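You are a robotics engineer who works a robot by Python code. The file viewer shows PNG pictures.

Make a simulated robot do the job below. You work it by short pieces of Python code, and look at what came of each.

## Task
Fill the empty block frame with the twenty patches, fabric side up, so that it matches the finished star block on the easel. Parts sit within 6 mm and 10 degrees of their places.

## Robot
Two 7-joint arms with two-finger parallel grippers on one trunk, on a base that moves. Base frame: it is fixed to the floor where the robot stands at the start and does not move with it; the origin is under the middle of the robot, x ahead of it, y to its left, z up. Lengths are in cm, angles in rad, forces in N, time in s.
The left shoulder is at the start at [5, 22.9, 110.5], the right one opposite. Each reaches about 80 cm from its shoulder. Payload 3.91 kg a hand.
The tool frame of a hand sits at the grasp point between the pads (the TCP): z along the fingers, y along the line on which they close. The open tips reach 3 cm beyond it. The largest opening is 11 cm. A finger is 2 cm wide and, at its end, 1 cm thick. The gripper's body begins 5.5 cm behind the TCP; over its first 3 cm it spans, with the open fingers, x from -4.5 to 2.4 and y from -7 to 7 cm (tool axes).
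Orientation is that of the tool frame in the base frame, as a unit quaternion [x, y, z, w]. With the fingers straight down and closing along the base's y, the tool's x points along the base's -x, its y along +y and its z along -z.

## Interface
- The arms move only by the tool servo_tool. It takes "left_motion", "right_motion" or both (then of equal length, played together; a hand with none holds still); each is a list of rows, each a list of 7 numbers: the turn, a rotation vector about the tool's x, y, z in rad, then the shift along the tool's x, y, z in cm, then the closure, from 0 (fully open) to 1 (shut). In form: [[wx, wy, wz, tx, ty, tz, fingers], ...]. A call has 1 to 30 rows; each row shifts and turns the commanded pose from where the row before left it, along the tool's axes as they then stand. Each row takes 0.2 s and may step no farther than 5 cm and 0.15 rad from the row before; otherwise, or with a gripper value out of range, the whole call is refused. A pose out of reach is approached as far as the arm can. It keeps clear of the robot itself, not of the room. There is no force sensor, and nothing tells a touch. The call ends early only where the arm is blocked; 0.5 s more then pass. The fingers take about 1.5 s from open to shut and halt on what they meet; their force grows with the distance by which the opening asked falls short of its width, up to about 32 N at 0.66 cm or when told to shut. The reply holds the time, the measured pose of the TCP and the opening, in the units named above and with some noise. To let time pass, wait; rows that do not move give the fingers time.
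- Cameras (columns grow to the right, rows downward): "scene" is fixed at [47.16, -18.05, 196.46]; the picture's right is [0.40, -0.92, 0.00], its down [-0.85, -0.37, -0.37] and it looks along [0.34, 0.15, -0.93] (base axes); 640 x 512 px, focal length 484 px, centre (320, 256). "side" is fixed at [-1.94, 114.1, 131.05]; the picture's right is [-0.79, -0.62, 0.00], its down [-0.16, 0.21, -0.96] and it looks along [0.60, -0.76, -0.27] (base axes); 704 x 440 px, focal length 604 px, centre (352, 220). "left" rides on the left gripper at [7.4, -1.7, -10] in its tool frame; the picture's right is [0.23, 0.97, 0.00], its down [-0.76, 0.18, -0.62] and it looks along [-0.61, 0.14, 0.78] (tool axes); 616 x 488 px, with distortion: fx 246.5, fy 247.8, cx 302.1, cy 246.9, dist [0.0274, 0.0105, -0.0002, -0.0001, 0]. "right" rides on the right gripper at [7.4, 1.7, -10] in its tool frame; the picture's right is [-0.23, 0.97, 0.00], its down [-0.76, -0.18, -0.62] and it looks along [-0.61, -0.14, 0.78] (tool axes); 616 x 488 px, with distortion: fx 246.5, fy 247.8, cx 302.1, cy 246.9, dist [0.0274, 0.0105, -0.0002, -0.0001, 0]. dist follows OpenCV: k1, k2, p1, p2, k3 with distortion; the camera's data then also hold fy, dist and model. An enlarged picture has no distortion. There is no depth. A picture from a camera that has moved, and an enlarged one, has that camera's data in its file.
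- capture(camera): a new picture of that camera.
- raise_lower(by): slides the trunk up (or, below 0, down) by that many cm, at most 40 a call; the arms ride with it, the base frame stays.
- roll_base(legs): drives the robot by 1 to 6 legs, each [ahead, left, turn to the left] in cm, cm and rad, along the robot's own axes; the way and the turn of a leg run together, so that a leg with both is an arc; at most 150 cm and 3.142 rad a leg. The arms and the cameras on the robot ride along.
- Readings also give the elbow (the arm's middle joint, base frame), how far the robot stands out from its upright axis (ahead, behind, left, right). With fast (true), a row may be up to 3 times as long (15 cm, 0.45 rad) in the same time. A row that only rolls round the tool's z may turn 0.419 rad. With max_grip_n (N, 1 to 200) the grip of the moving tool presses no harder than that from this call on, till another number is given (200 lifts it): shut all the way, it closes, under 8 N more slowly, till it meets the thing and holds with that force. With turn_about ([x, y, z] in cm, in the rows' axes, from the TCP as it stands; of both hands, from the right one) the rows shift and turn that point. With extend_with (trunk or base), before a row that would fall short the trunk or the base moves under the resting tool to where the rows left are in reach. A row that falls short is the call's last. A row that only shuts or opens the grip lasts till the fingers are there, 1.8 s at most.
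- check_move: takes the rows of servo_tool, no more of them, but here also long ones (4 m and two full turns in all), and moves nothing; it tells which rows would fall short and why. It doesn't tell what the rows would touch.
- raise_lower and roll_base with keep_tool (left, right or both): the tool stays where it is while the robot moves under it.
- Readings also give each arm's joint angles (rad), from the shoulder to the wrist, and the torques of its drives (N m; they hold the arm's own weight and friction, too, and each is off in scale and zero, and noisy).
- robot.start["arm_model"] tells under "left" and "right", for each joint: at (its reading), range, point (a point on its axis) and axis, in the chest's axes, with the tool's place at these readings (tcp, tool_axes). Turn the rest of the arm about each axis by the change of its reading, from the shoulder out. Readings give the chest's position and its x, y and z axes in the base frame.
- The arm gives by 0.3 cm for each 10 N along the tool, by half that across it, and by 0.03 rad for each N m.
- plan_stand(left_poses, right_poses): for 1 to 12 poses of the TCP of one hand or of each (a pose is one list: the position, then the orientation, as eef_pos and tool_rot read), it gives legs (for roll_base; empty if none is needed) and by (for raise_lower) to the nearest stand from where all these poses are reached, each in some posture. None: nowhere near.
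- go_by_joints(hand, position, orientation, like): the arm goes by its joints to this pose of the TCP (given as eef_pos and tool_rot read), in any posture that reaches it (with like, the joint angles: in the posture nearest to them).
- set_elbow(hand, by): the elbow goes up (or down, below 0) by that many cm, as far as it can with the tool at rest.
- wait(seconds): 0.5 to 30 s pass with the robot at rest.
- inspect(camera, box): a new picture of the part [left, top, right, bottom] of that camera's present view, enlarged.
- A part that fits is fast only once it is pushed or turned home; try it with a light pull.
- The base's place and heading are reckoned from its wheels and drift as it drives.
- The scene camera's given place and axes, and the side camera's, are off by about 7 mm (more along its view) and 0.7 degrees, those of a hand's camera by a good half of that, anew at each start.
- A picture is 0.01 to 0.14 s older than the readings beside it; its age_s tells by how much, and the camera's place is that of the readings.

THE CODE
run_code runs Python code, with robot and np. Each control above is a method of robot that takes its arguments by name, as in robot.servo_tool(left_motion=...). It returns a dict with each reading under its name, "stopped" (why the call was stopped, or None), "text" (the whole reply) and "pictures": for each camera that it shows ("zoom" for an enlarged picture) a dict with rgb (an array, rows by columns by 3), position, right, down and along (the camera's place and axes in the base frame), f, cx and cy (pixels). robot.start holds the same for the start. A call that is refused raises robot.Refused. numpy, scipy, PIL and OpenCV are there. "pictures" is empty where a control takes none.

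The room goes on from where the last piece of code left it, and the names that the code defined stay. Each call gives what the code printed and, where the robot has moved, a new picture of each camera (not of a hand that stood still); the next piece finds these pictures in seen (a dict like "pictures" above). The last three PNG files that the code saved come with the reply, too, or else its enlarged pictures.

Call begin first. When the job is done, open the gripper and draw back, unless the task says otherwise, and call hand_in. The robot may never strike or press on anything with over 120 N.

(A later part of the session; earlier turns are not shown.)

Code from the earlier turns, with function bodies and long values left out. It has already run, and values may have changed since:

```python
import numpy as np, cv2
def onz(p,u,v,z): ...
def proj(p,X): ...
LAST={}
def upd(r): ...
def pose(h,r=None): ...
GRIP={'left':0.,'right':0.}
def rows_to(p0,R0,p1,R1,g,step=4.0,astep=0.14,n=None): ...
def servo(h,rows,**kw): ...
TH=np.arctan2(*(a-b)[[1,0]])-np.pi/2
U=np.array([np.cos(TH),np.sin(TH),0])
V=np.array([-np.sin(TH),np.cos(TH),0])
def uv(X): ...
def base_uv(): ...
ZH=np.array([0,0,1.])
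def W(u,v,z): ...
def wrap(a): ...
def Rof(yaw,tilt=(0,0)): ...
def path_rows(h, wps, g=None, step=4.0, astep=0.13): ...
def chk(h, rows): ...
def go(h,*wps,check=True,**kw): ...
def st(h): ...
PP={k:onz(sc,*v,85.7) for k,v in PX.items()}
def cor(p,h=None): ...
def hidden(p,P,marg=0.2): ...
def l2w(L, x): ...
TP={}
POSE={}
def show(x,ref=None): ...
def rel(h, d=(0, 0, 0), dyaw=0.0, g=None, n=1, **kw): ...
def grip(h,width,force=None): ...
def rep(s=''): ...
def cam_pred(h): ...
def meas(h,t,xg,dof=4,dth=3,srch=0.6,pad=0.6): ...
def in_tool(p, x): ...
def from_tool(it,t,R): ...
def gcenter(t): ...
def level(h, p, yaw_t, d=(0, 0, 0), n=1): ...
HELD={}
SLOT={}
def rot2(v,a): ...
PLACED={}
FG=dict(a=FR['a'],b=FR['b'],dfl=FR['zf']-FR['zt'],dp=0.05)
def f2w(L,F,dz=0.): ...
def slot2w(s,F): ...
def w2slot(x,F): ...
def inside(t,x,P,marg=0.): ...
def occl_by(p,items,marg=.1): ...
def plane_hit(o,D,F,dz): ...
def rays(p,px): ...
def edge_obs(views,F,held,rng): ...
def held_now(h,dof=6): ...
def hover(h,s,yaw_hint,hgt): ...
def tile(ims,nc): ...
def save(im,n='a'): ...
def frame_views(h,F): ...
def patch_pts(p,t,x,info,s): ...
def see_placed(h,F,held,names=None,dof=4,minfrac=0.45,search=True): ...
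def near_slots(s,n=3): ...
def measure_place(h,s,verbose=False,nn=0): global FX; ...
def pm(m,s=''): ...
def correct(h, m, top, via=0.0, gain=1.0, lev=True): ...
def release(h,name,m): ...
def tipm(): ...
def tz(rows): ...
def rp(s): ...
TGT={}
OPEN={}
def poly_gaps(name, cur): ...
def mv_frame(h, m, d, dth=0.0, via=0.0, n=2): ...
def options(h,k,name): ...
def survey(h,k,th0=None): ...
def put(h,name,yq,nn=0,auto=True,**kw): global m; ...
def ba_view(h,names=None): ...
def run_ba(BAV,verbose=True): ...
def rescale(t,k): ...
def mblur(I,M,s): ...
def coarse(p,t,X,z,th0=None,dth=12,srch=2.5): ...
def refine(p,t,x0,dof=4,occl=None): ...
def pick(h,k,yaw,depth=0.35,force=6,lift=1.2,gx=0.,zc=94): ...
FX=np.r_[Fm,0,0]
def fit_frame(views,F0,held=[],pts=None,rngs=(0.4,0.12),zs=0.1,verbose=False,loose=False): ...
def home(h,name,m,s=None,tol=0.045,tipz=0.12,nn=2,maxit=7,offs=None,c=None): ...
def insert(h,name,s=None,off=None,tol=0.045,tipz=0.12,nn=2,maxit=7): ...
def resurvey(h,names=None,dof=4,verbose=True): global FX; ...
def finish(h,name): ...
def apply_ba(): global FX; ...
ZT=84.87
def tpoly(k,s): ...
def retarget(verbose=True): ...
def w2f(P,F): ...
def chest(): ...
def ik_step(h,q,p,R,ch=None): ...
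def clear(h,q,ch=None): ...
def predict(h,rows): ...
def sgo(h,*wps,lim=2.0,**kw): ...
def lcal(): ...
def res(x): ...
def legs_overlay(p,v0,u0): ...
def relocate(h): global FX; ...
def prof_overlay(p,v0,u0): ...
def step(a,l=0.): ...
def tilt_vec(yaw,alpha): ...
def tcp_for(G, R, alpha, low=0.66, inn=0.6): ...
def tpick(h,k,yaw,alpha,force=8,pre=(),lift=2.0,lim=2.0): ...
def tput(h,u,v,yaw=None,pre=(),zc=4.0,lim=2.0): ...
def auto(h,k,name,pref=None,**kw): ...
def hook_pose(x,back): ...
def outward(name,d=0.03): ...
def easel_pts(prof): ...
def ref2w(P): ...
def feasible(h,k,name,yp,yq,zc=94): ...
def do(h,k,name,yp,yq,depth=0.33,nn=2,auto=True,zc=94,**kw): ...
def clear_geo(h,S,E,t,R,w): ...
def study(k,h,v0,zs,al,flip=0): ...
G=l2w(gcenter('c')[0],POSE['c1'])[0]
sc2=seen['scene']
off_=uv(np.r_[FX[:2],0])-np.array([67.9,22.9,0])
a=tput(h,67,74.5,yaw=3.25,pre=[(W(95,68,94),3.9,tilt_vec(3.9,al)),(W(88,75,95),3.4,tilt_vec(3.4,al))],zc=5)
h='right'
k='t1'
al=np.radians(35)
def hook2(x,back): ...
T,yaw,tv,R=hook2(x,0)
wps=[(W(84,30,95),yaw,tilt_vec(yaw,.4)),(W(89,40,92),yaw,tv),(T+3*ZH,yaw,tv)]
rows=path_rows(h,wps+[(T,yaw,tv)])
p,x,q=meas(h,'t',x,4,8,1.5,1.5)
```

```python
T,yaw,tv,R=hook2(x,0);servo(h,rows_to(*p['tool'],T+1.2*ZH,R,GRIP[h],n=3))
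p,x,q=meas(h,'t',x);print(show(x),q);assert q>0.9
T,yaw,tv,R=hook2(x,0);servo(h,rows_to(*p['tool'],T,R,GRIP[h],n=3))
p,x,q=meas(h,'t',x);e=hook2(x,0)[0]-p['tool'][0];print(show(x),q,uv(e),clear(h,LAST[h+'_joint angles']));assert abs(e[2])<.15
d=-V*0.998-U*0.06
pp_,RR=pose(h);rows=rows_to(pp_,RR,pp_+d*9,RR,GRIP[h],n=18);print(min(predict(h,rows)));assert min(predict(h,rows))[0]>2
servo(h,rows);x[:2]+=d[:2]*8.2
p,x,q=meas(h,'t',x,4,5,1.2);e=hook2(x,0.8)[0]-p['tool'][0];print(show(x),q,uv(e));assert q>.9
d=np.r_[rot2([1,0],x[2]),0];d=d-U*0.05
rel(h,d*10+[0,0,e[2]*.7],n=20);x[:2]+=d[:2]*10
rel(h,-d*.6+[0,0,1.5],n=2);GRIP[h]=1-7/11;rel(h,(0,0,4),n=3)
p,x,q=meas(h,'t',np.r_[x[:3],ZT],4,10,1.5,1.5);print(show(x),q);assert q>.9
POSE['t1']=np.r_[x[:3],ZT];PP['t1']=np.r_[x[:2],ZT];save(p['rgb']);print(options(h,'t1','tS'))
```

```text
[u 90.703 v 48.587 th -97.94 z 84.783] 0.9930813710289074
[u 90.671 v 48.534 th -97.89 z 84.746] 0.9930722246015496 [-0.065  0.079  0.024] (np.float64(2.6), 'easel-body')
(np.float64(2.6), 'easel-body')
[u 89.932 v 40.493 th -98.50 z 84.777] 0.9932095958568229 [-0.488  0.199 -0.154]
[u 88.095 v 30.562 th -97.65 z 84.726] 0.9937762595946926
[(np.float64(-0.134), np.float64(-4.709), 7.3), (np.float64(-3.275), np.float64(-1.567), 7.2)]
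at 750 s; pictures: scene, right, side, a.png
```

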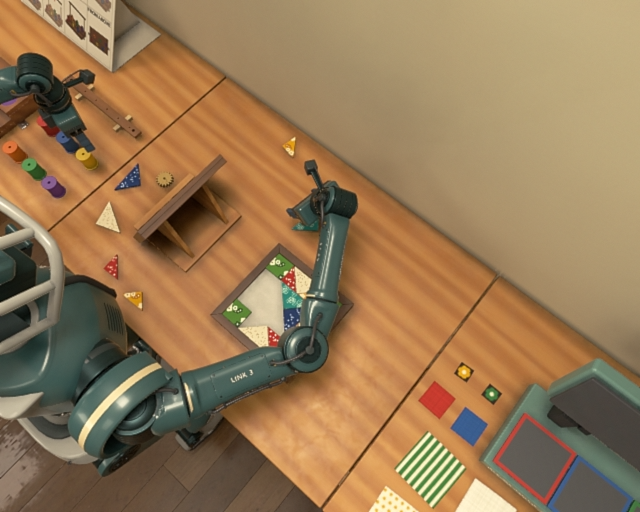

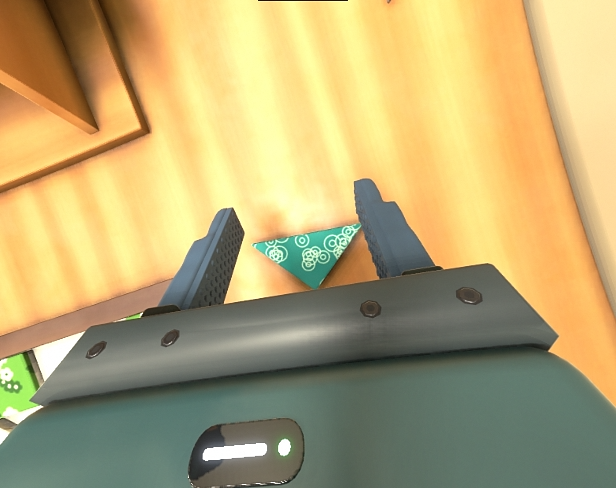

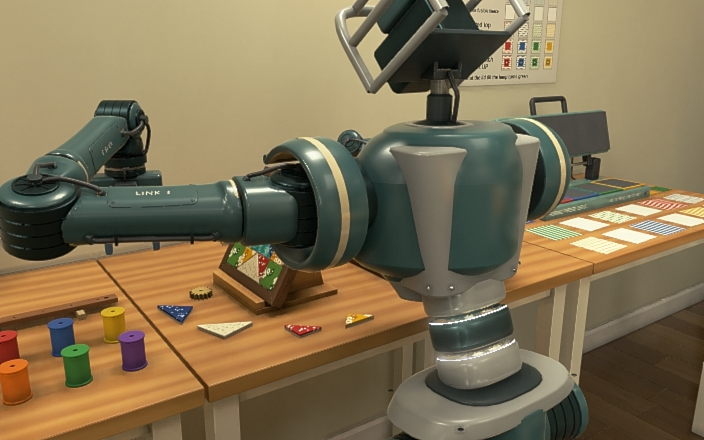

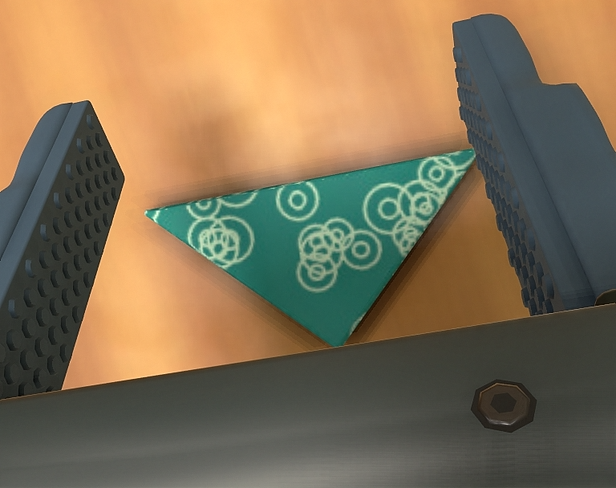

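```python
def tcp_for(G,R,alpha,low=0.66,inn=None):
    a=abs(alpha);inn=min(0.6,0.1+low*(1/np.tan(a)-np.tan(a))/3) if inn is None else inn
    sx=-np.sign(alpha);xh=R[:,0]*[1,1,0];xh/=np.linalg.norm(xh)
    return G-low*ZH+xh*sx*inn-R@np.array([sx,0,3.])
al=np.radians(44);yw=-2.525
a=tpick(h,'y1',yw,al,pre=[(W(90,32,94),yw,tilt_vec(yw,.6)),(W(96,44,92),yw,tilt_vec(yw,al))]);st(h)
b=tput(h,86,12,yaw=-2.9,pre=[(W(95,40,92),yw,tilt_vec(yw,al)),(W(91,28,92),yw,tilt_vec(yw,al))])
save(np.hstack([a['rgb'],b['rgb']]));print(options(h,'y1','yS'))
```

```text
(np.float64(2.9), 'wall-finger')
error [ 0.002 -0.084  0.036] q 0.996 (np.float64(3.0), 'wall-finger')
held 3.32 [u 101.410 v 50.148 th 125.51 z 86.790 sl -0.1 -0.9] q 0.994
right uvz [100.257  49.57   89.04 ] yaw -2.5237 tilt mrad [ 442.977 -627.579] open 3.32 q [ 1.356 -0.087 -1.279  0.506 -1.911  0.761 -0.051] elb [ 63.304  27.102 104.67 ] chest z 110.67
(np.float64(6.0), 'easel-wrist')
put y1 [u 85.689 v 11.766 th 104.25 z 84.800] q 0.996
[(np.float64(-2.893), np.float64(-3.923), 3.0), (np.float64(0.249), np.float64(-0.782), 10.2)]
at 769 s; pictures: scene, right, side, a.png
```

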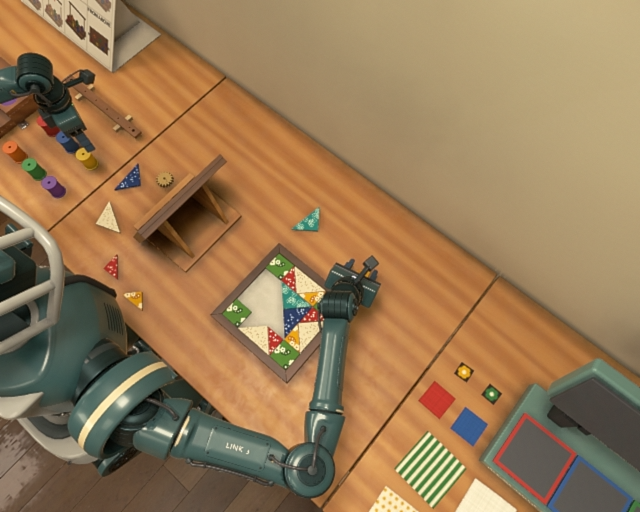

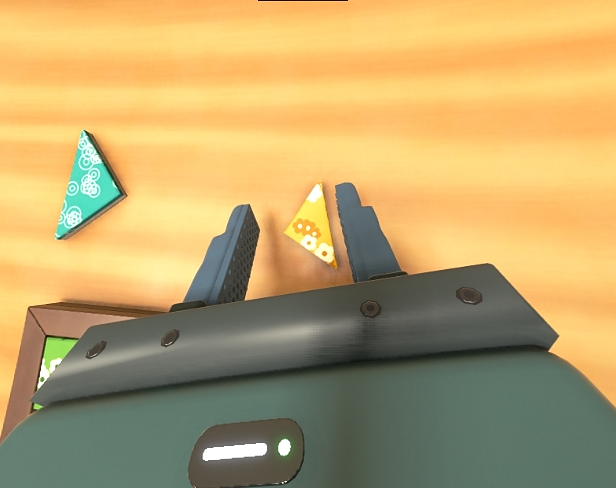

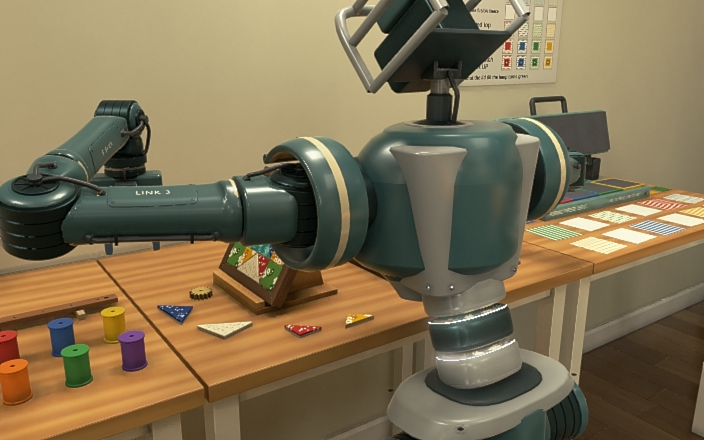

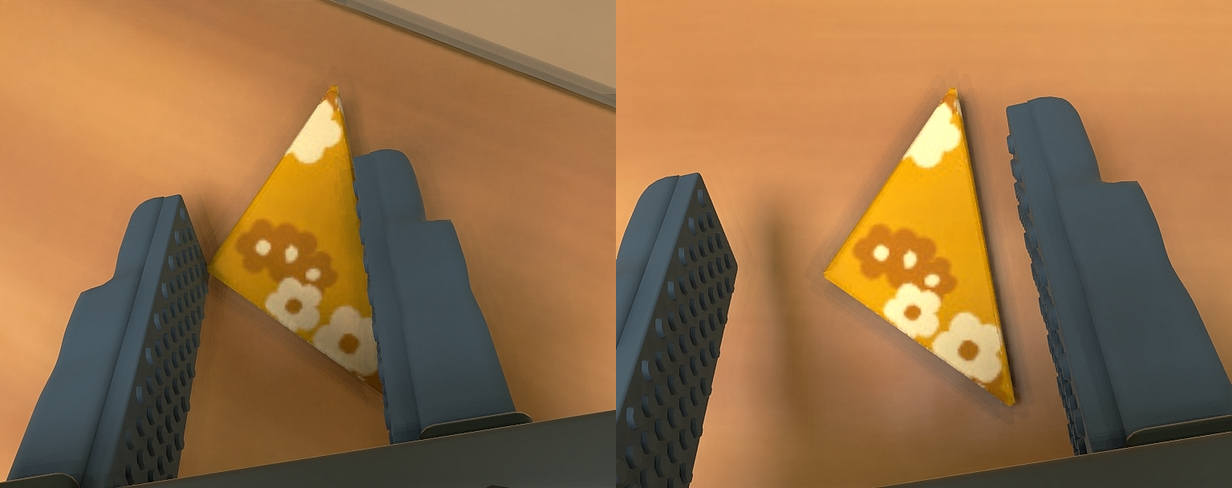

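```python
go(h,(W(84,12,94),-2.9));upd(robot.raise_lower(by=5));st(h)
outward('yS',0.04);auto(h,'y1','yS')
```

```text
right uvz [83.979 11.866 98.83 ] yaw -2.9045 tilt mrad [-7.189 -4.032] open 4.91 q [ 1.433  0.805 -1.272  1.255 -1.731  1.728  0.197] elb [ 56.247   1.252 113.16 ] chest z 116.0
yS target mm [-0.94 -0.12] {'wall': 0.93, 'gSW': 0.98, 'cS': 0.39, 'rS': 2.12}
using (np.float64(-2.893), np.float64(-3.923), 3.0) (np.float64(10.7), 'wall-cam')
before grip: centre in tool [ 0.098 -0.057] depth 0.269 q 0.995
held: open 3.31 3.31 centre [ 0.037 -0.014] depth 0.242 yaw in hand -90.10 slopes [ 0.34  -0.523] q 0.994
frame [u 66.579 v 20.534 th 0.26 z 86.253 sl 0.0 0.0] sd [0.021 0.047 0.045] fW:25(-0.002) oW:31(0.001) oS:32(0.001) 
   nb {'cS': ([-0.051, 0.059, 0.001, -0.065], np.float64(0.98)), 'gSW': ([-0.043, 0.048, 0.003, -0.049], np.float64(0.99))}
frame [u 66.527 v 20.592 th 0.25 z 86.181 sl 0.0 0.1] sd [0.01  0.01  0.014] fW:25(-0.007) oW:31(0.004) oS:32(-0.002) pts 8 rms 0.002
start err mm -0.39 1.64 deg 0.19 | top 1.801 tip 1.553 (min 1.543) depth 0.248 slopes 0.1 0.3
hover err mm -1.82 0.45 deg 0.19 | top 1.294 tip 1.034 (min 1.015) depth 0.260 slopes -0.5 0.9
hover err mm -1.77 0.25 deg 0.20 | top 1.083 tip 0.826 (min 0.808) depth 0.257 slopes -0.5 0.7
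in    err mm -1.67 1.88 deg 0.20 | top 0.382 tip 0.108 (min 0.087) depth 0.274 slopes -0.5 0.8
   gaps {'wall': 2.65, 'gSW': 2.83, 'cS': 0.13, 'rS': 1.86}
home  err mm -0.14 0.96 deg -0.06 | top 0.420 tip 0.149 (min 0.128) depth 0.271 slopes -0.5 0.7
home  err mm -0.02 -0.60 deg 0.11 | top 0.421 tip 0.141 (min 0.120) depth 0.280 slopes -0.4 0.6
home  err mm 0.09 -0.61 deg 0.12 | top 0.459 tip 0.185 (min 0.165) depth 0.274 slopes -0.6 0.6
home  err mm -0.43 -0.10 deg 0.08 | top 0.413 tip 0.134 (min 0.114) depth 0.279 slopes -0.5 0.6
   gaps {'wall': 1.38, 'gSW': 0.9, 'cS': 0.72, 'rS': 2.45}
frame [u 66.681 v 20.608 th 0.26 z 86.222 sl -0.1 0.1] sd [0.013 0.007 0.017] fW:33(-0.001) oN:19(0.000) oW:76(0.000) oS:67(0.000) 
yS   off mm -0.82  0.00 deg -0.13 | top -0.031 | moved -0.30  0.02 -0.05 | q 0.996 vis 1.00 slopes [0.5 0.5] 
cS   off mm -0.82  0.01 deg  0.07 | top -0.030 | moved -0.10 -0.28 -0.11 | q 0.986 vis 1.00 slopes [-0.1  0.2] 
gSW  off mm -0.52 -0.22 deg -0.16 | top -0.019 | moved -0.00 -0.22 -0.05 | q 0.997 vis 1.00 slopes [0.1 0.2] 
rS   off mm -1.02  0.07 deg  0.74 | top -0.030 | moved -0.02 -0.09  0.01 | q 0.998 vis 1.00 slopes [-0.2  0.1]
at 791 s; pictures: scene, right, left, side, a.png
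```

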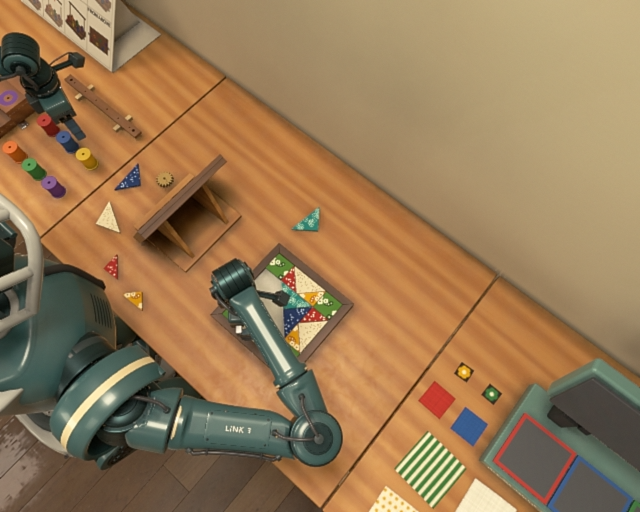

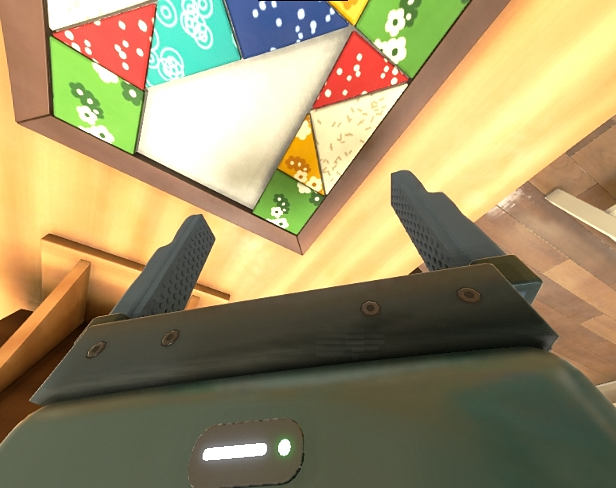

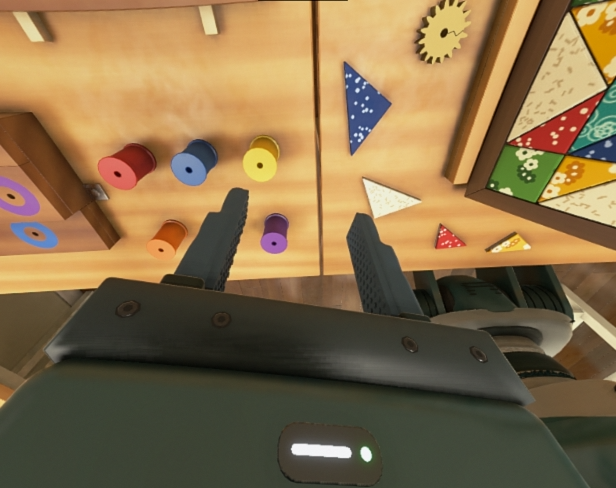

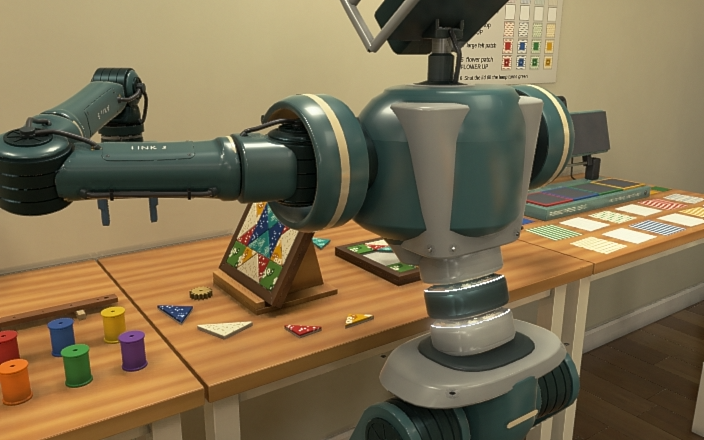

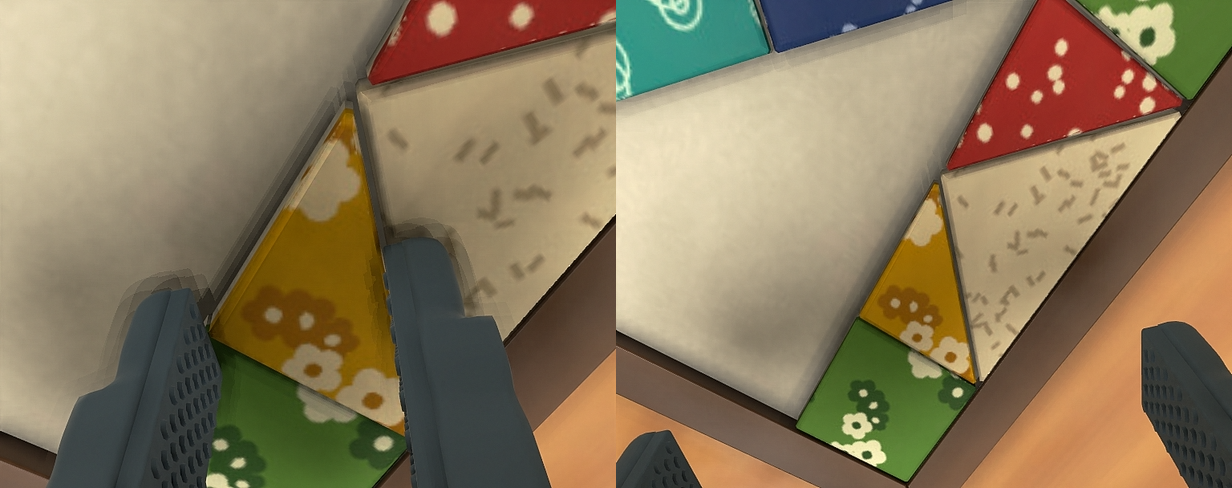

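```python
TGT['tS']=SLOT['tS']+[-.10,-.09,0];OPEN['tS']=np.array([.10,.22]);print(poly_gaps('tS',TGT['tS']),poly_gaps('tS',TGT['tS']+np.r_[OPEN['tS'],0]))
auto(h,'t1','tS')
```

```text
{'gSE': 1.45, 'gSW': 2.71, 'yE': 1.39, 'bE': 1.36, 'cS': 1.47, 'rS': 0.75, 'tN': 2.42, 'yS': 0.69} {'gSE': 3.65, 'gSW': 1.49, 'yE': 3.59, 'bE': 2.21, 'cS': 2.47, 'rS': 1.77, 'tN': 2.73, 'yS': 1.69}
using (np.float64(-3.275), np.float64(-1.567), 7.1) (np.float64(8.7), 'wall-cam')
before grip: centre in tool [0.033 0.06 ] depth 0.322 q 0.993
held: open 4.76 4.76 centre [0.029 0.007] depth 0.246 yaw in hand 90.04 slopes [0.278 0.403] q 0.993
frame [u 66.420 v 20.620 th 0.19 z 86.210 sl -0.0 -0.1] sd [0.039 0.123 0.005] oN:31(-0.001) oS:38(-0.001) 
   nb {}
start err mm -3.50 -1.38 deg 0.40 | top 1.857 tip 1.609 (min 1.597) depth 0.248 slopes -0.0 -0.5
frame poorly seen
NOT RELEASED
at 805 s; pictures: scene, right, side, a.png
```

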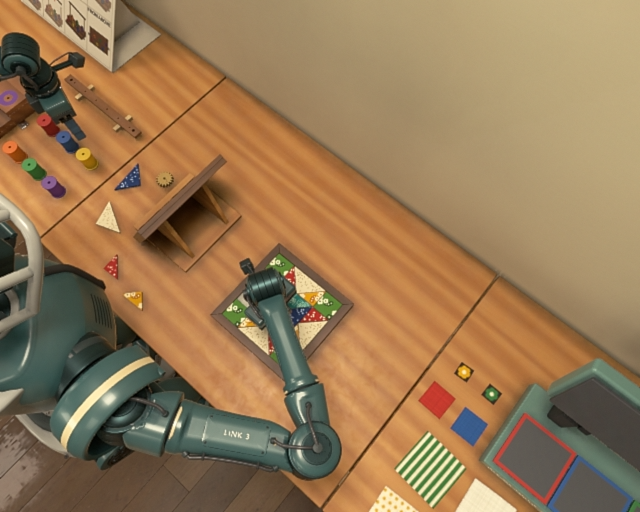

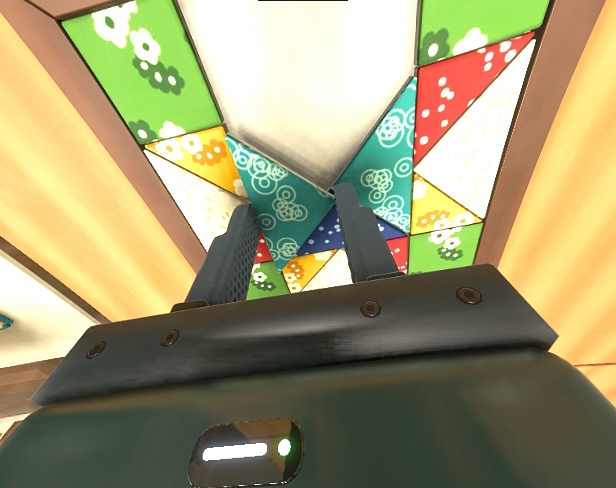

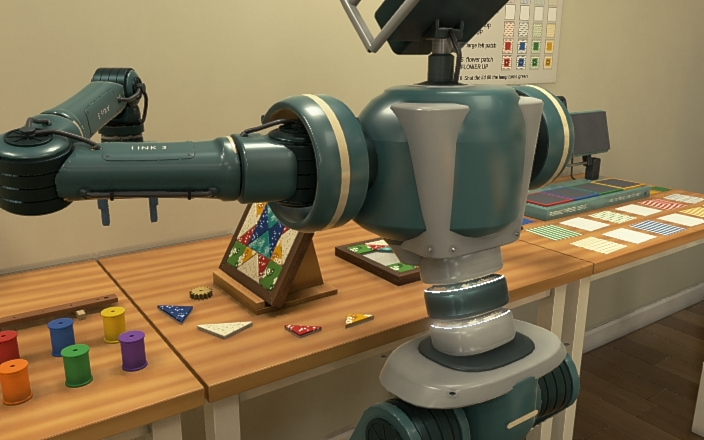

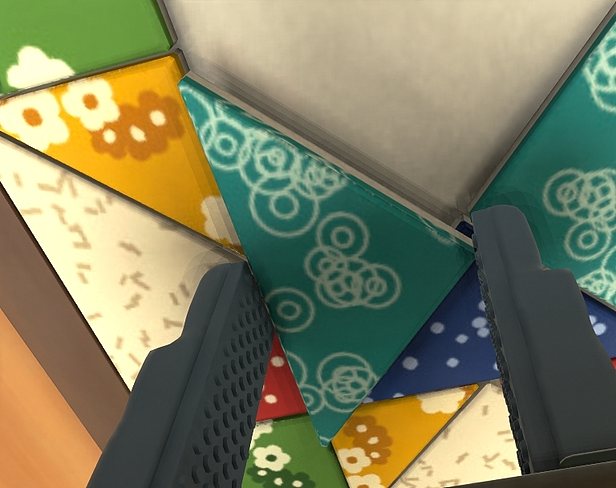

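```python
see_placed0=see_placed
def visible_slots(h,F,held,s,n,minfrac=0.75):
    c=cam_pred(h);c['tool']=pose(h);c['open']=LAST[h+'_opening'];out=[]
    for k in near_slots(s,99):
        xg=slot2w(PLACED[k],F);T=TP[k[0]];m_=T['dist'][::12,::12]>.2;P=l2w(np.c_[T['A'][::12,::12][m_],T['B'][::12,::12][m_]],xg)
        if (((P-c['position'])@c['along'])<3).any(): continue
        if (~(hidden(c,P,.3)|occl_by(c,held,.2)(P))).mean()>=minfrac: out.append(k)
        if len(out)>=n: break
    return out
def measure_place(h,s,verbose=False,nn=0):
    p,x,q=held_now(h);t=HELD[h]['k'][0];vs=frame_views(h,FX)
    F,sd=fit_frame(vs,FX,[(t,x)],verbose=verbose)
    if nn and PLACED:
        sp=see_placed(h,F,[(t,x)],visible_slots(h,F,[(t,x)],s,nn),search=False);pts=[patch_pts(v[0],k[0],v[1],v[4],PLACED[k]) for k,v in sp.items() if v[2]>0.95]
        if verbose: print('   nb',{k:((w2slot(v[1],F)-np.r_[PLACED[k][:3],FG['dp']]).round(3).tolist(),round(float(v[2]),2)) for k,v in sp.items()})
        if pts: F,sd=fit_frame(vs,F,[(t,x)],np.vstack(pts),rngs=(.12,),verbose=verbose)
    tp,R=p['tool'];w=LAST[h+'_opening']/2+.5
    tips=np.array([tp+R@np.array([a,b,3.]) for a in(-1,1) for b in(-w,w)]);L=np.array([rot2(v[:2]-F[:2],-F[2]) for v in tips])
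    tiph=(tips[:,2]-f2w(L,F)[:,2]);cur=w2slot(x,F)
    return dict(p=p,x=x,F=F,cur=cur,tip=tiph.mean(),tipmin=tiph.min(),e=np.r_[s[:2]-cur[:2],wrap(s[2]-cur[2])],depth=cur[3]-tiph.mean(),sl=np.degrees(x[4:6]),vs=vs,sd=sd)
m,good=insert(h,'tS',nn=3)
if good: finish(h,'tS')
else: save(m['p']['rgb'])
```

```text
frame [u 66.420 v 20.620 th 0.20 z 86.210 sl -0.0 -0.1] sd [0.039 0.123 0.005] oN:31(-0.001) oS:38(-0.001) 
   nb {'yS': ([0.01, 0.023, -0.0, 0.028], 1.0), 'gSW': ([0.007, 0.026, 0.0, 0.027], 1.0), 'rN': ([0.006, 0.008, -0.0, 0.015], 1.0)}
frame [u 66.419 v 20.635 th 0.15 z 86.215 sl 0.0 -0.0] sd [0.006 0.005 0.005] oN:31(-0.004) oS:38(-0.003) pts 12 rms 0.006
start err mm -3.51 -1.21 deg 0.36 | top 1.853 tip 1.606 (min 1.593) depth 0.247 slopes -0.0 -0.5
hover err mm 0.28 -2.64 deg -0.11 | top 1.147 tip 0.900 (min 0.889) depth 0.247 slopes -0.4 -0.2
hover err mm -1.22 -1.81 deg -0.11 | top 1.208 tip 0.957 (min 0.949) depth 0.250 slopes -0.4 -0.1
in    err mm -1.20 -1.82 deg -0.12 | top 0.449 tip 0.201 (min 0.192) depth 0.248 slopes -0.4 -0.1
   gaps {'gSE': 3.23, 'gSW': 1.59, 'yE': 3.16, 'bE': 1.71, 'cS': 2.67, 'rS': 2.07, 'tN': 2.37, 'yS': 1.78}
home  err mm 0.31 -0.60 deg -0.11 | top 0.340 tip 0.090 (min 0.081) depth 0.250 slopes -0.4 -0.1
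home  err mm 0.61 -0.51 deg -0.10 | top 0.390 tip 0.140 (min 0.131) depth 0.250 slopes -0.4 -0.1
home  err mm 0.21 0.70 deg -0.12 | top 0.339 tip 0.089 (min 0.082) depth 0.250 slopes -0.3 -0.3
home  err mm 0.06 -0.81 deg -0.11 | top 0.335 tip 0.085 (min 0.076) depth 0.250 slopes -0.4 -0.2
home  err mm 0.12 0.59 deg -0.11 | top 0.374 tip 0.124 (min 0.116) depth 0.250 slopes -0.4 -0.2
   gaps {'gSE': 0.82, 'gSW': 3.34, 'yE': 0.79, 'bE': 0.95, 'cS': 1.34, 'rS': 0.72, 'tN': 2.88, 'yS': 0.48}
frame [u 66.430 v 20.588 th 0.27 z 86.236 sl -0.0 0.0] sd [0.01  0.014 0.006] oN:32(-0.000) oS:49(0.000) oE:34(-0.001) 
tS   off mm -1.17 -1.07 deg  0.08 | top 0.002 | moved -0.05  0.42 -0.03 | q 0.994 vis 1.00 slopes [-0.  0.] 
bE   off mm  0.20 -0.19 deg -0.05 | top 0.015 | moved  0.08  0.24 -0.05 | q 0.999 vis 1.00 slopes [0.  0.1] 
rS   off mm -1.07  0.30 deg  0.78 | top 0.008 | moved -0.04  0.23  0.03 | q 0.998 vis 1.00 slopes [-0. -0.] 
cS   off mm -0.83  0.25 deg  0.09 | top 0.000 | moved -0.02  0.24  0.02 | q 0.985 vis 1.00 slopes [-0.1  0. ] 
yS   off mm -0.85  0.29 deg -0.03 | top 0.068 | moved -0.03  0.29  0.10 | q 0.997 vis 1.00 slopes [ 0.2 -0.1]
at 816 s; pictures: scene, right, side, a.png
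```

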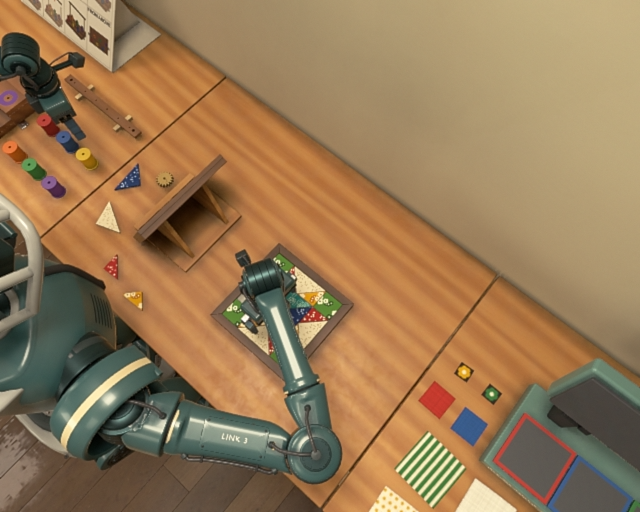

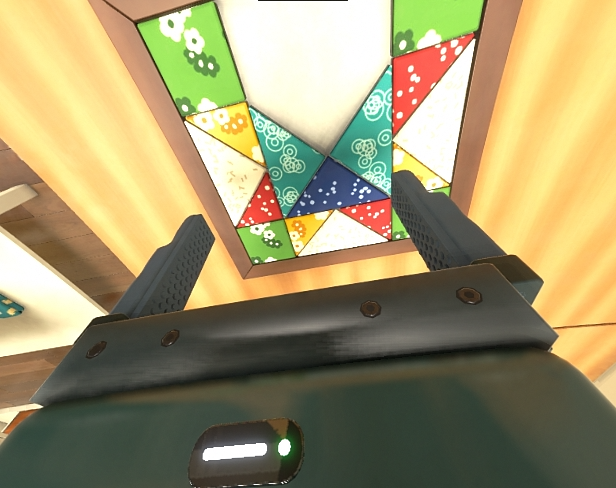

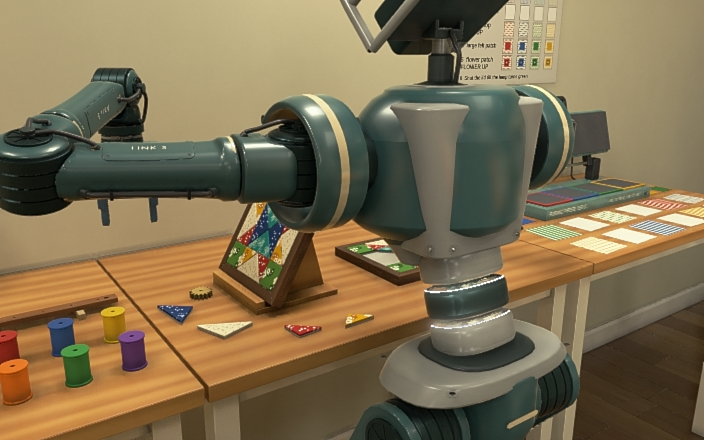

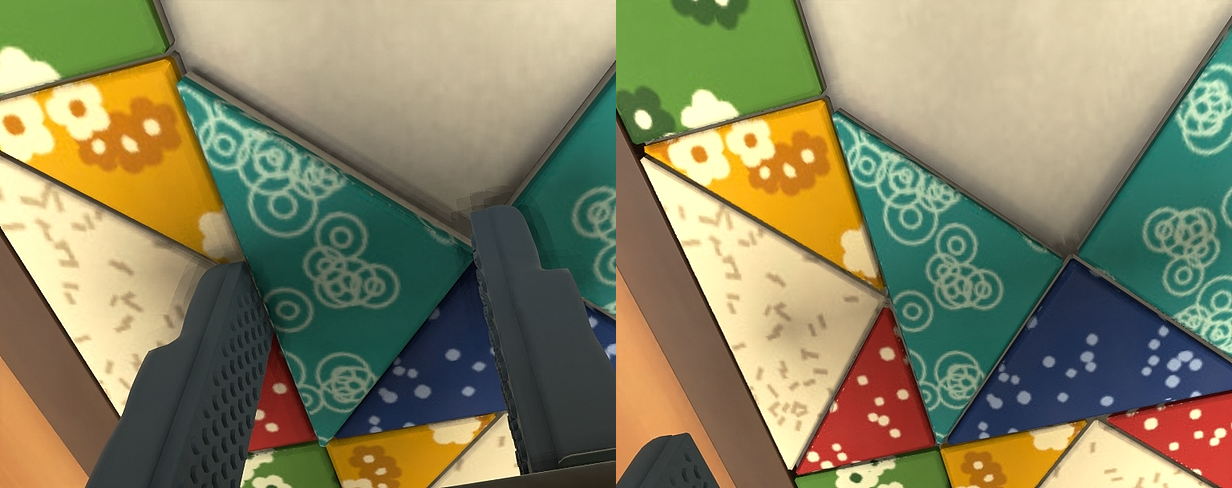

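```python
go('right',(W(64,16,101),-2.0),(W(62,8,104),-2.2))
print(sgo('left',(W(66,84,110),2.85)))
upd(robot.raise_lower(by=5))
if not step(-10): step(0,-18)
st('left');st('right');h='left'
print(sgo(h,(W(56,60,116),2.85),(W(58,32,116),2.85),(W(63,22,102),2.85)));st(h)
grip(h,11);relocate(h)
```

```text
(np.float64(25.7), 'easel-finger')
step -10 0.0 dt 1.0 [17.86 44.8   0.01] None []
step 0 -18 dt 2.1 [18.33 27.38  0.01] None []
left uvz [ 56.271  66.092 115.06 ] yaw 2.8463 tilt mrad [ 1.999 -2.   ] open 6.36 q [ 1.735  1.332 -1.328  1.885 -1.401  1.937  0.288] elb [ 31.792  79.575 122.96 ] chest z 120.85
right uvz [ 52.041  -9.976 108.81 ] yaw -2.2011 tilt mrad [2.103 3.949] open 10.99 q [ 1.424  1.496 -1.168  2.142 -1.436  1.794 -0.274] elb [ 28.116 -26.446 120.96 ] chest z 120.85
(np.float64(5.7), 'easel-finger')
left uvz [ 63.009  22.089 101.86 ] yaw 2.8463 tilt mrad [2.    1.999] open 6.36 q [ 1.625  0.075 -1.646  1.422 -1.506  1.51   1.04 ] elb [ 54.114  51.148 122.57 ] chest z 121.1
frame [u 66.987 v 20.943 th 0.29 z 86.171 sl 0.2 -0.1] sd [0.01  0.008 0.008] fW:28(0.004) oW:38(-0.001) oS:98(0.000) oE:44(0.001) 
from patch [u 66.992 v 20.973 th 0.35 z 86.116] was [u 66.553 v 20.630 th 0.23 z 86.235]
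at 829 s; pictures: scene, right, left, side, 1952_zoom.png, 1953_zoom.png, 1954_zoom.png
```

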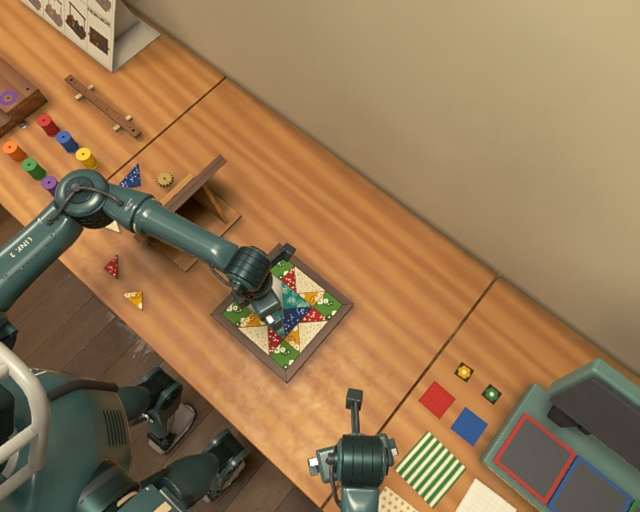

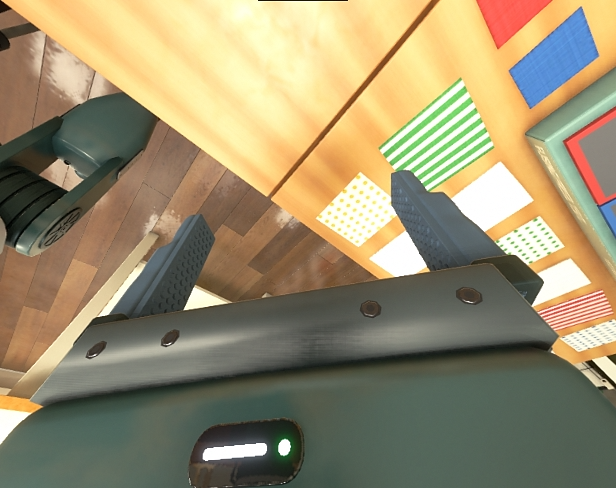

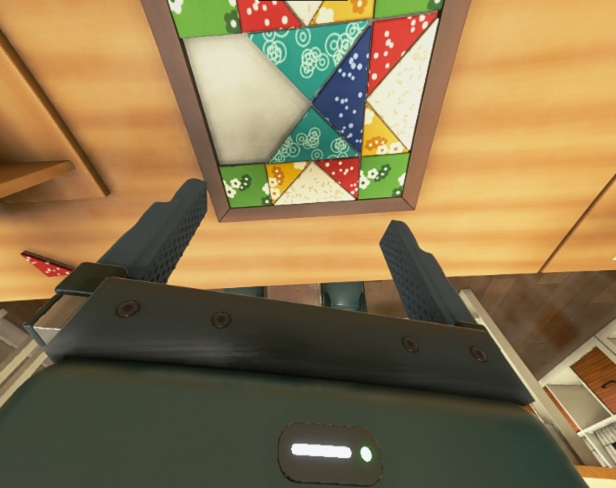

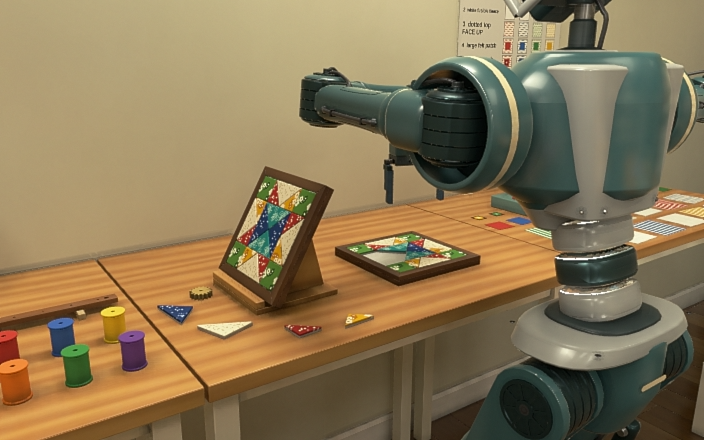

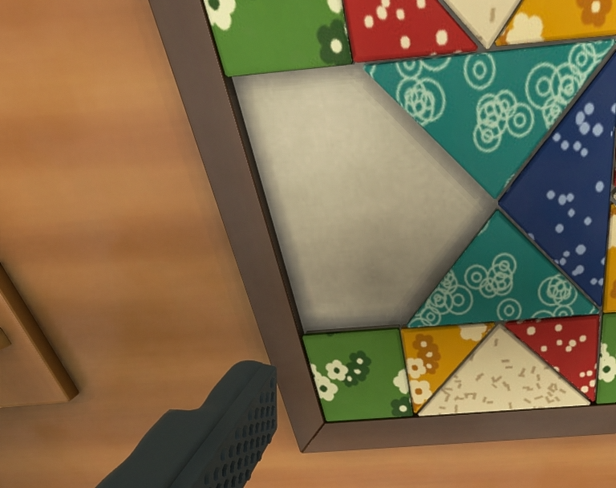

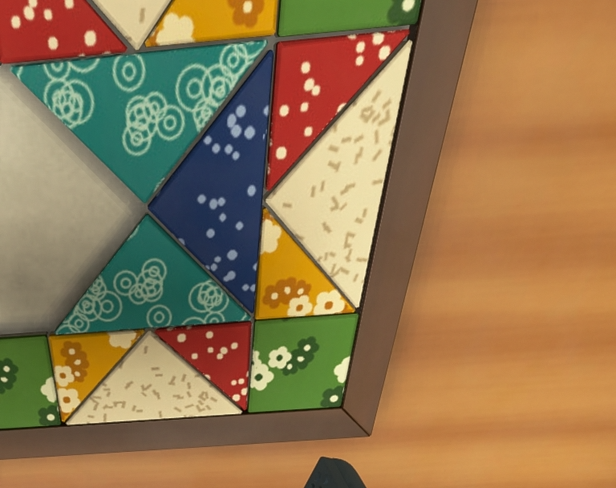

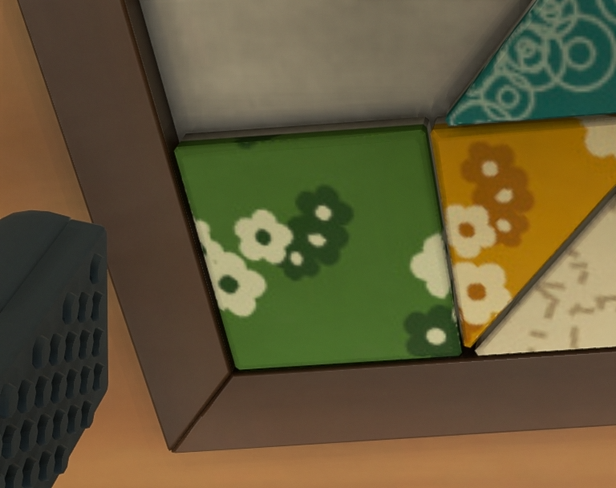

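```python
grip(h,6.6)
print(sgo(h,(W(52,26,100),2.0),(W(47,42,97),1.6)));st(h)
a=survey(h,'y4')
print(sgo(h,(W(47,55,96),1.6)));st(h)
b=survey(h,'r3');save(np.hstack([a['rgb'],b['rgb']]))
```

```text
(np.float64(2.3), 'easel-body')
left uvz [46.99  42.127 97.06 ] yaw 1.6021 tilt mrad [-6.041  1.872] open 6.64 q [ 1.602  0.822 -1.806  2.409 -1.712  1.408  0.047] elb [ 45.448  71.404 121.03 ] chest z 120.9
y4 [u 46.356 v 49.926 th 3.52 z 84.799] q 0.997
Traceback (most recent call last):
  File "code91", line 4, in <module>
    print(sgo(h,(W(47,55,96),1.6)));st(h)
          ~~~^^^^^^^^^^^^^^^^^^^^^
  File "code50", line 39, in sgo
    if min(pr[:n])[0]<lim: raise RuntimeError('too near: %s'%(min(pr[:n]),))
                           ^^^^^^^^^^^^^^^^^^^^^^^^^^^^^^^^^^^^^^^^^^^^^^^^^
RuntimeError: too near: (np.float64(1.1), 'easel-body')
at 838 s; pictures: scene, left, side, 1963_zoom.png
```

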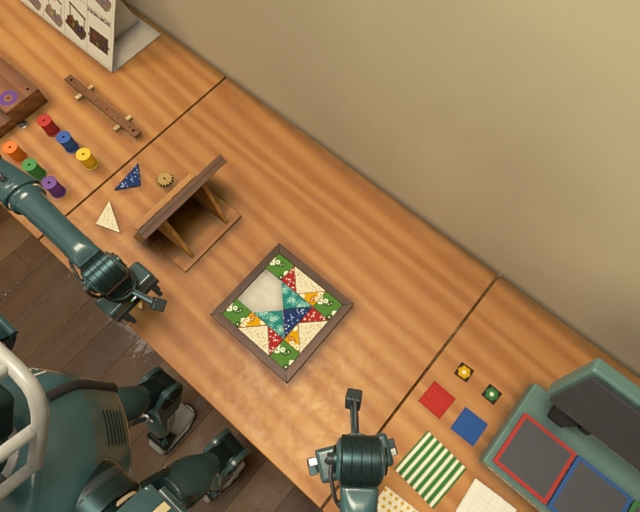

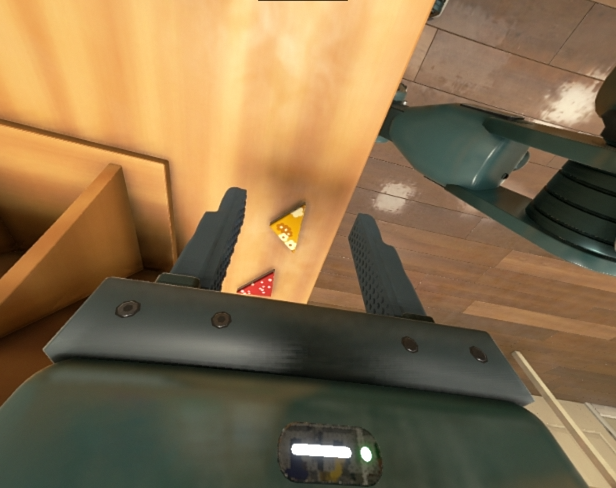

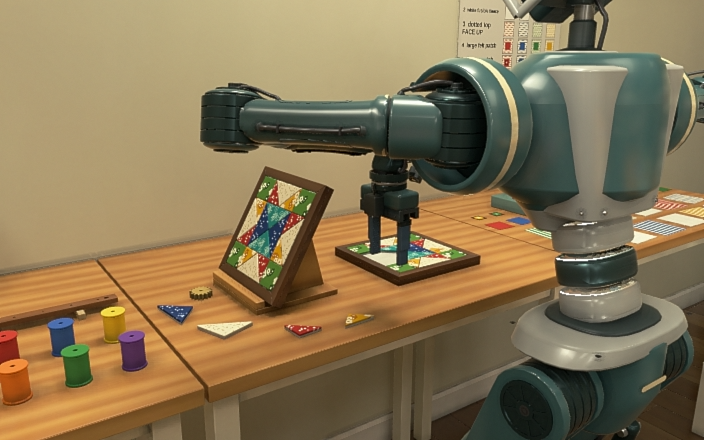

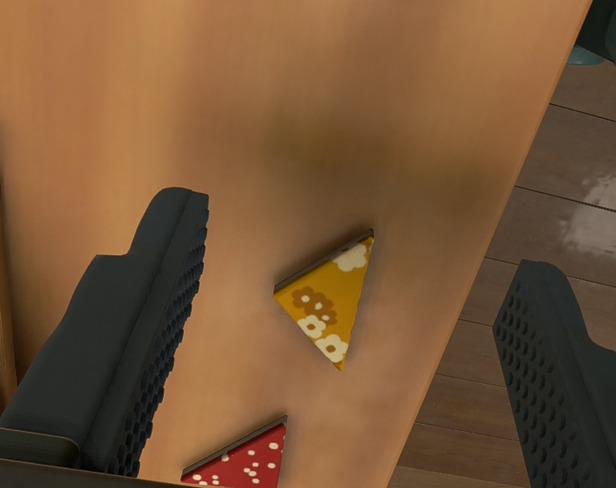

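```python
print(sgo(h,(W(44.8,44,94),1.6),(W(44.8,53,94),1.6)));st(h)
b=survey(h,'r3')
p=cor(robot.inspect(camera='left',box=[0,0,330,300])['pictures']['zoom'],'left');im=p['rgb'].copy()
for u_,col in((56.1,(255,0,0)),(54.1,(0,255,0))):
    P=np.array([W(u_,*(np.array([48.7,107.1])*(1-s)+np.array([60.5,86.5])*s)) for s in np.linspace(.5,1,6)]+[W(u_,*(np.array([46.85,105.9])*(1-s)+np.array([58.6,85.3])*s)) for s in np.linspace(1,.5,6)])
    q=proj(p,ref2w(P));cv2.polylines(im,[q.astype(np.int32)],False,col,1)
save(np.hstack([b['rgb'],im]))
```

```text
(np.float64(3.2), 'easel-body')
left uvz [44.983 52.888 94.13 ] yaw 1.6021 tilt mrad [ 1.625 -1.166] open 6.64 q [ 1.552  1.299 -1.92   2.491 -1.873  1.356 -0.323] elb [ 33.16  79.51 120.19] chest z 120.9
r3 [u 47.435 v 60.176 th 139.71 z 84.843] q 0.998
at 841 s; pictures: scene, left, side, a.png
```

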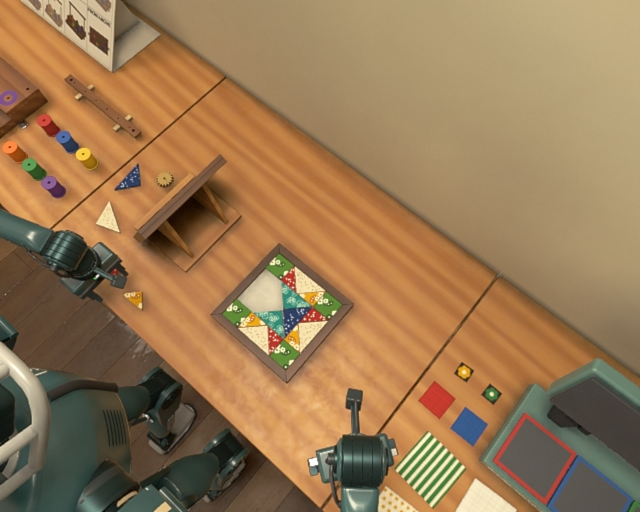

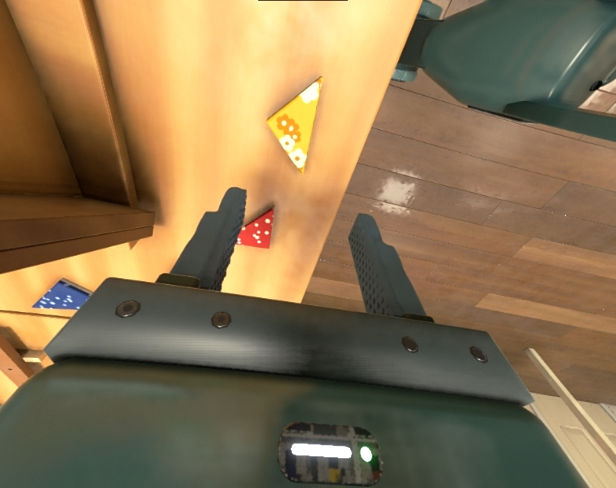

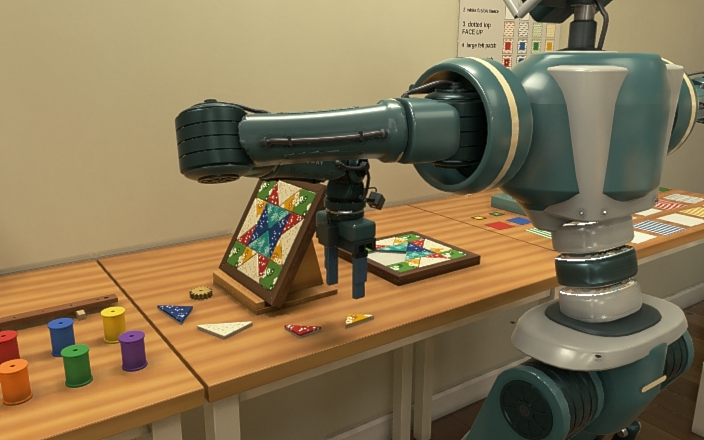

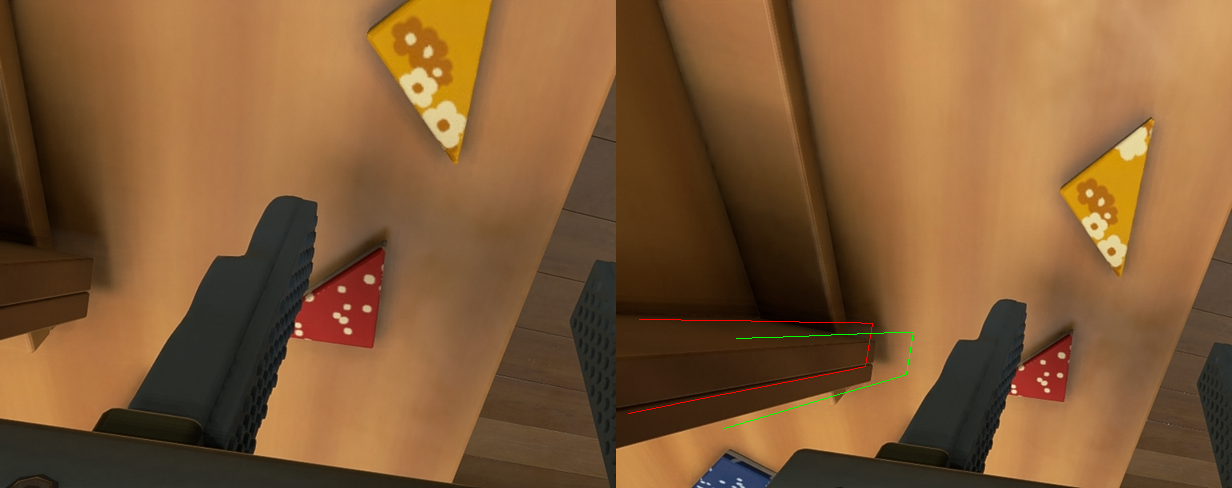

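```python
go('right',(W(50,-26,109),-2.6))
grip(h,5.0);print(sgo(h,(W(45.5,50,92),1.63),lim=1.3))
pick(h,'y4',1.632,depth=0.45,zc=92)
a=tput(h,48,7,yaw=2.0,pre=[(W(45,49,92),1.6),(W(45,38,93),1.6)],lim=1.3)
print(sgo(h,(W(47,20,94),1.8),(W(44.8,38,93),1.6),(W(44.8,66,93),1.6),(W(45,68,93),4.01)))
grip(h,5.0);G=l2w(gcenter('r')[0],POSE['r3'])[0]
print(min(predict(h,path_rows(h,[(np.r_[G[:2],92],4.01),(np.r_[G[:2],87.3],4.01)],step=1))));save(a['rgb'])
```

```text
(np.float64(2.8), 'easel-body')
before grip: centre in tool [-0.103  0.03 ] depth 0.455 q 0.993
held: open 3.32 3.31 centre [-0.111  0.041] depth 0.431 yaw in hand -90.04 slopes [-0.014 -0.116] q 0.993
Traceback (most recent call last):
  File "code93", line 4, in <module>
    a=tput(h,48,7,yaw=2.0,pre=[(W(45,49,92),1.6),(W(45,38,93),1.6)],lim=1.3)
  File "code66", line 29, in tput
    print(sgo(h,*pre,(T+zc*ZH,yaw,tv),lim=lim,step=3))
          ~~~^^^^^^^^^^^^^^^^^^^^^^^^^^^^^^^^^^^^^^^^
  File "code50", line 36, in sgo
    if min(pr)[0]<lim-1: raise RuntimeError('too near: %s'%(min(pr),))
                         ^^^^^^^^^^^^^^^^^^^^^^^^^^^^^^^^^^^^^^^^^^^^^
RuntimeError: too near: (np.float64(0.3), 'easel-elbow')
at 850 s; pictures: scene, right, left, side, 1984_zoom.png, 1986_zoom.png, 1989_zoom.png
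```

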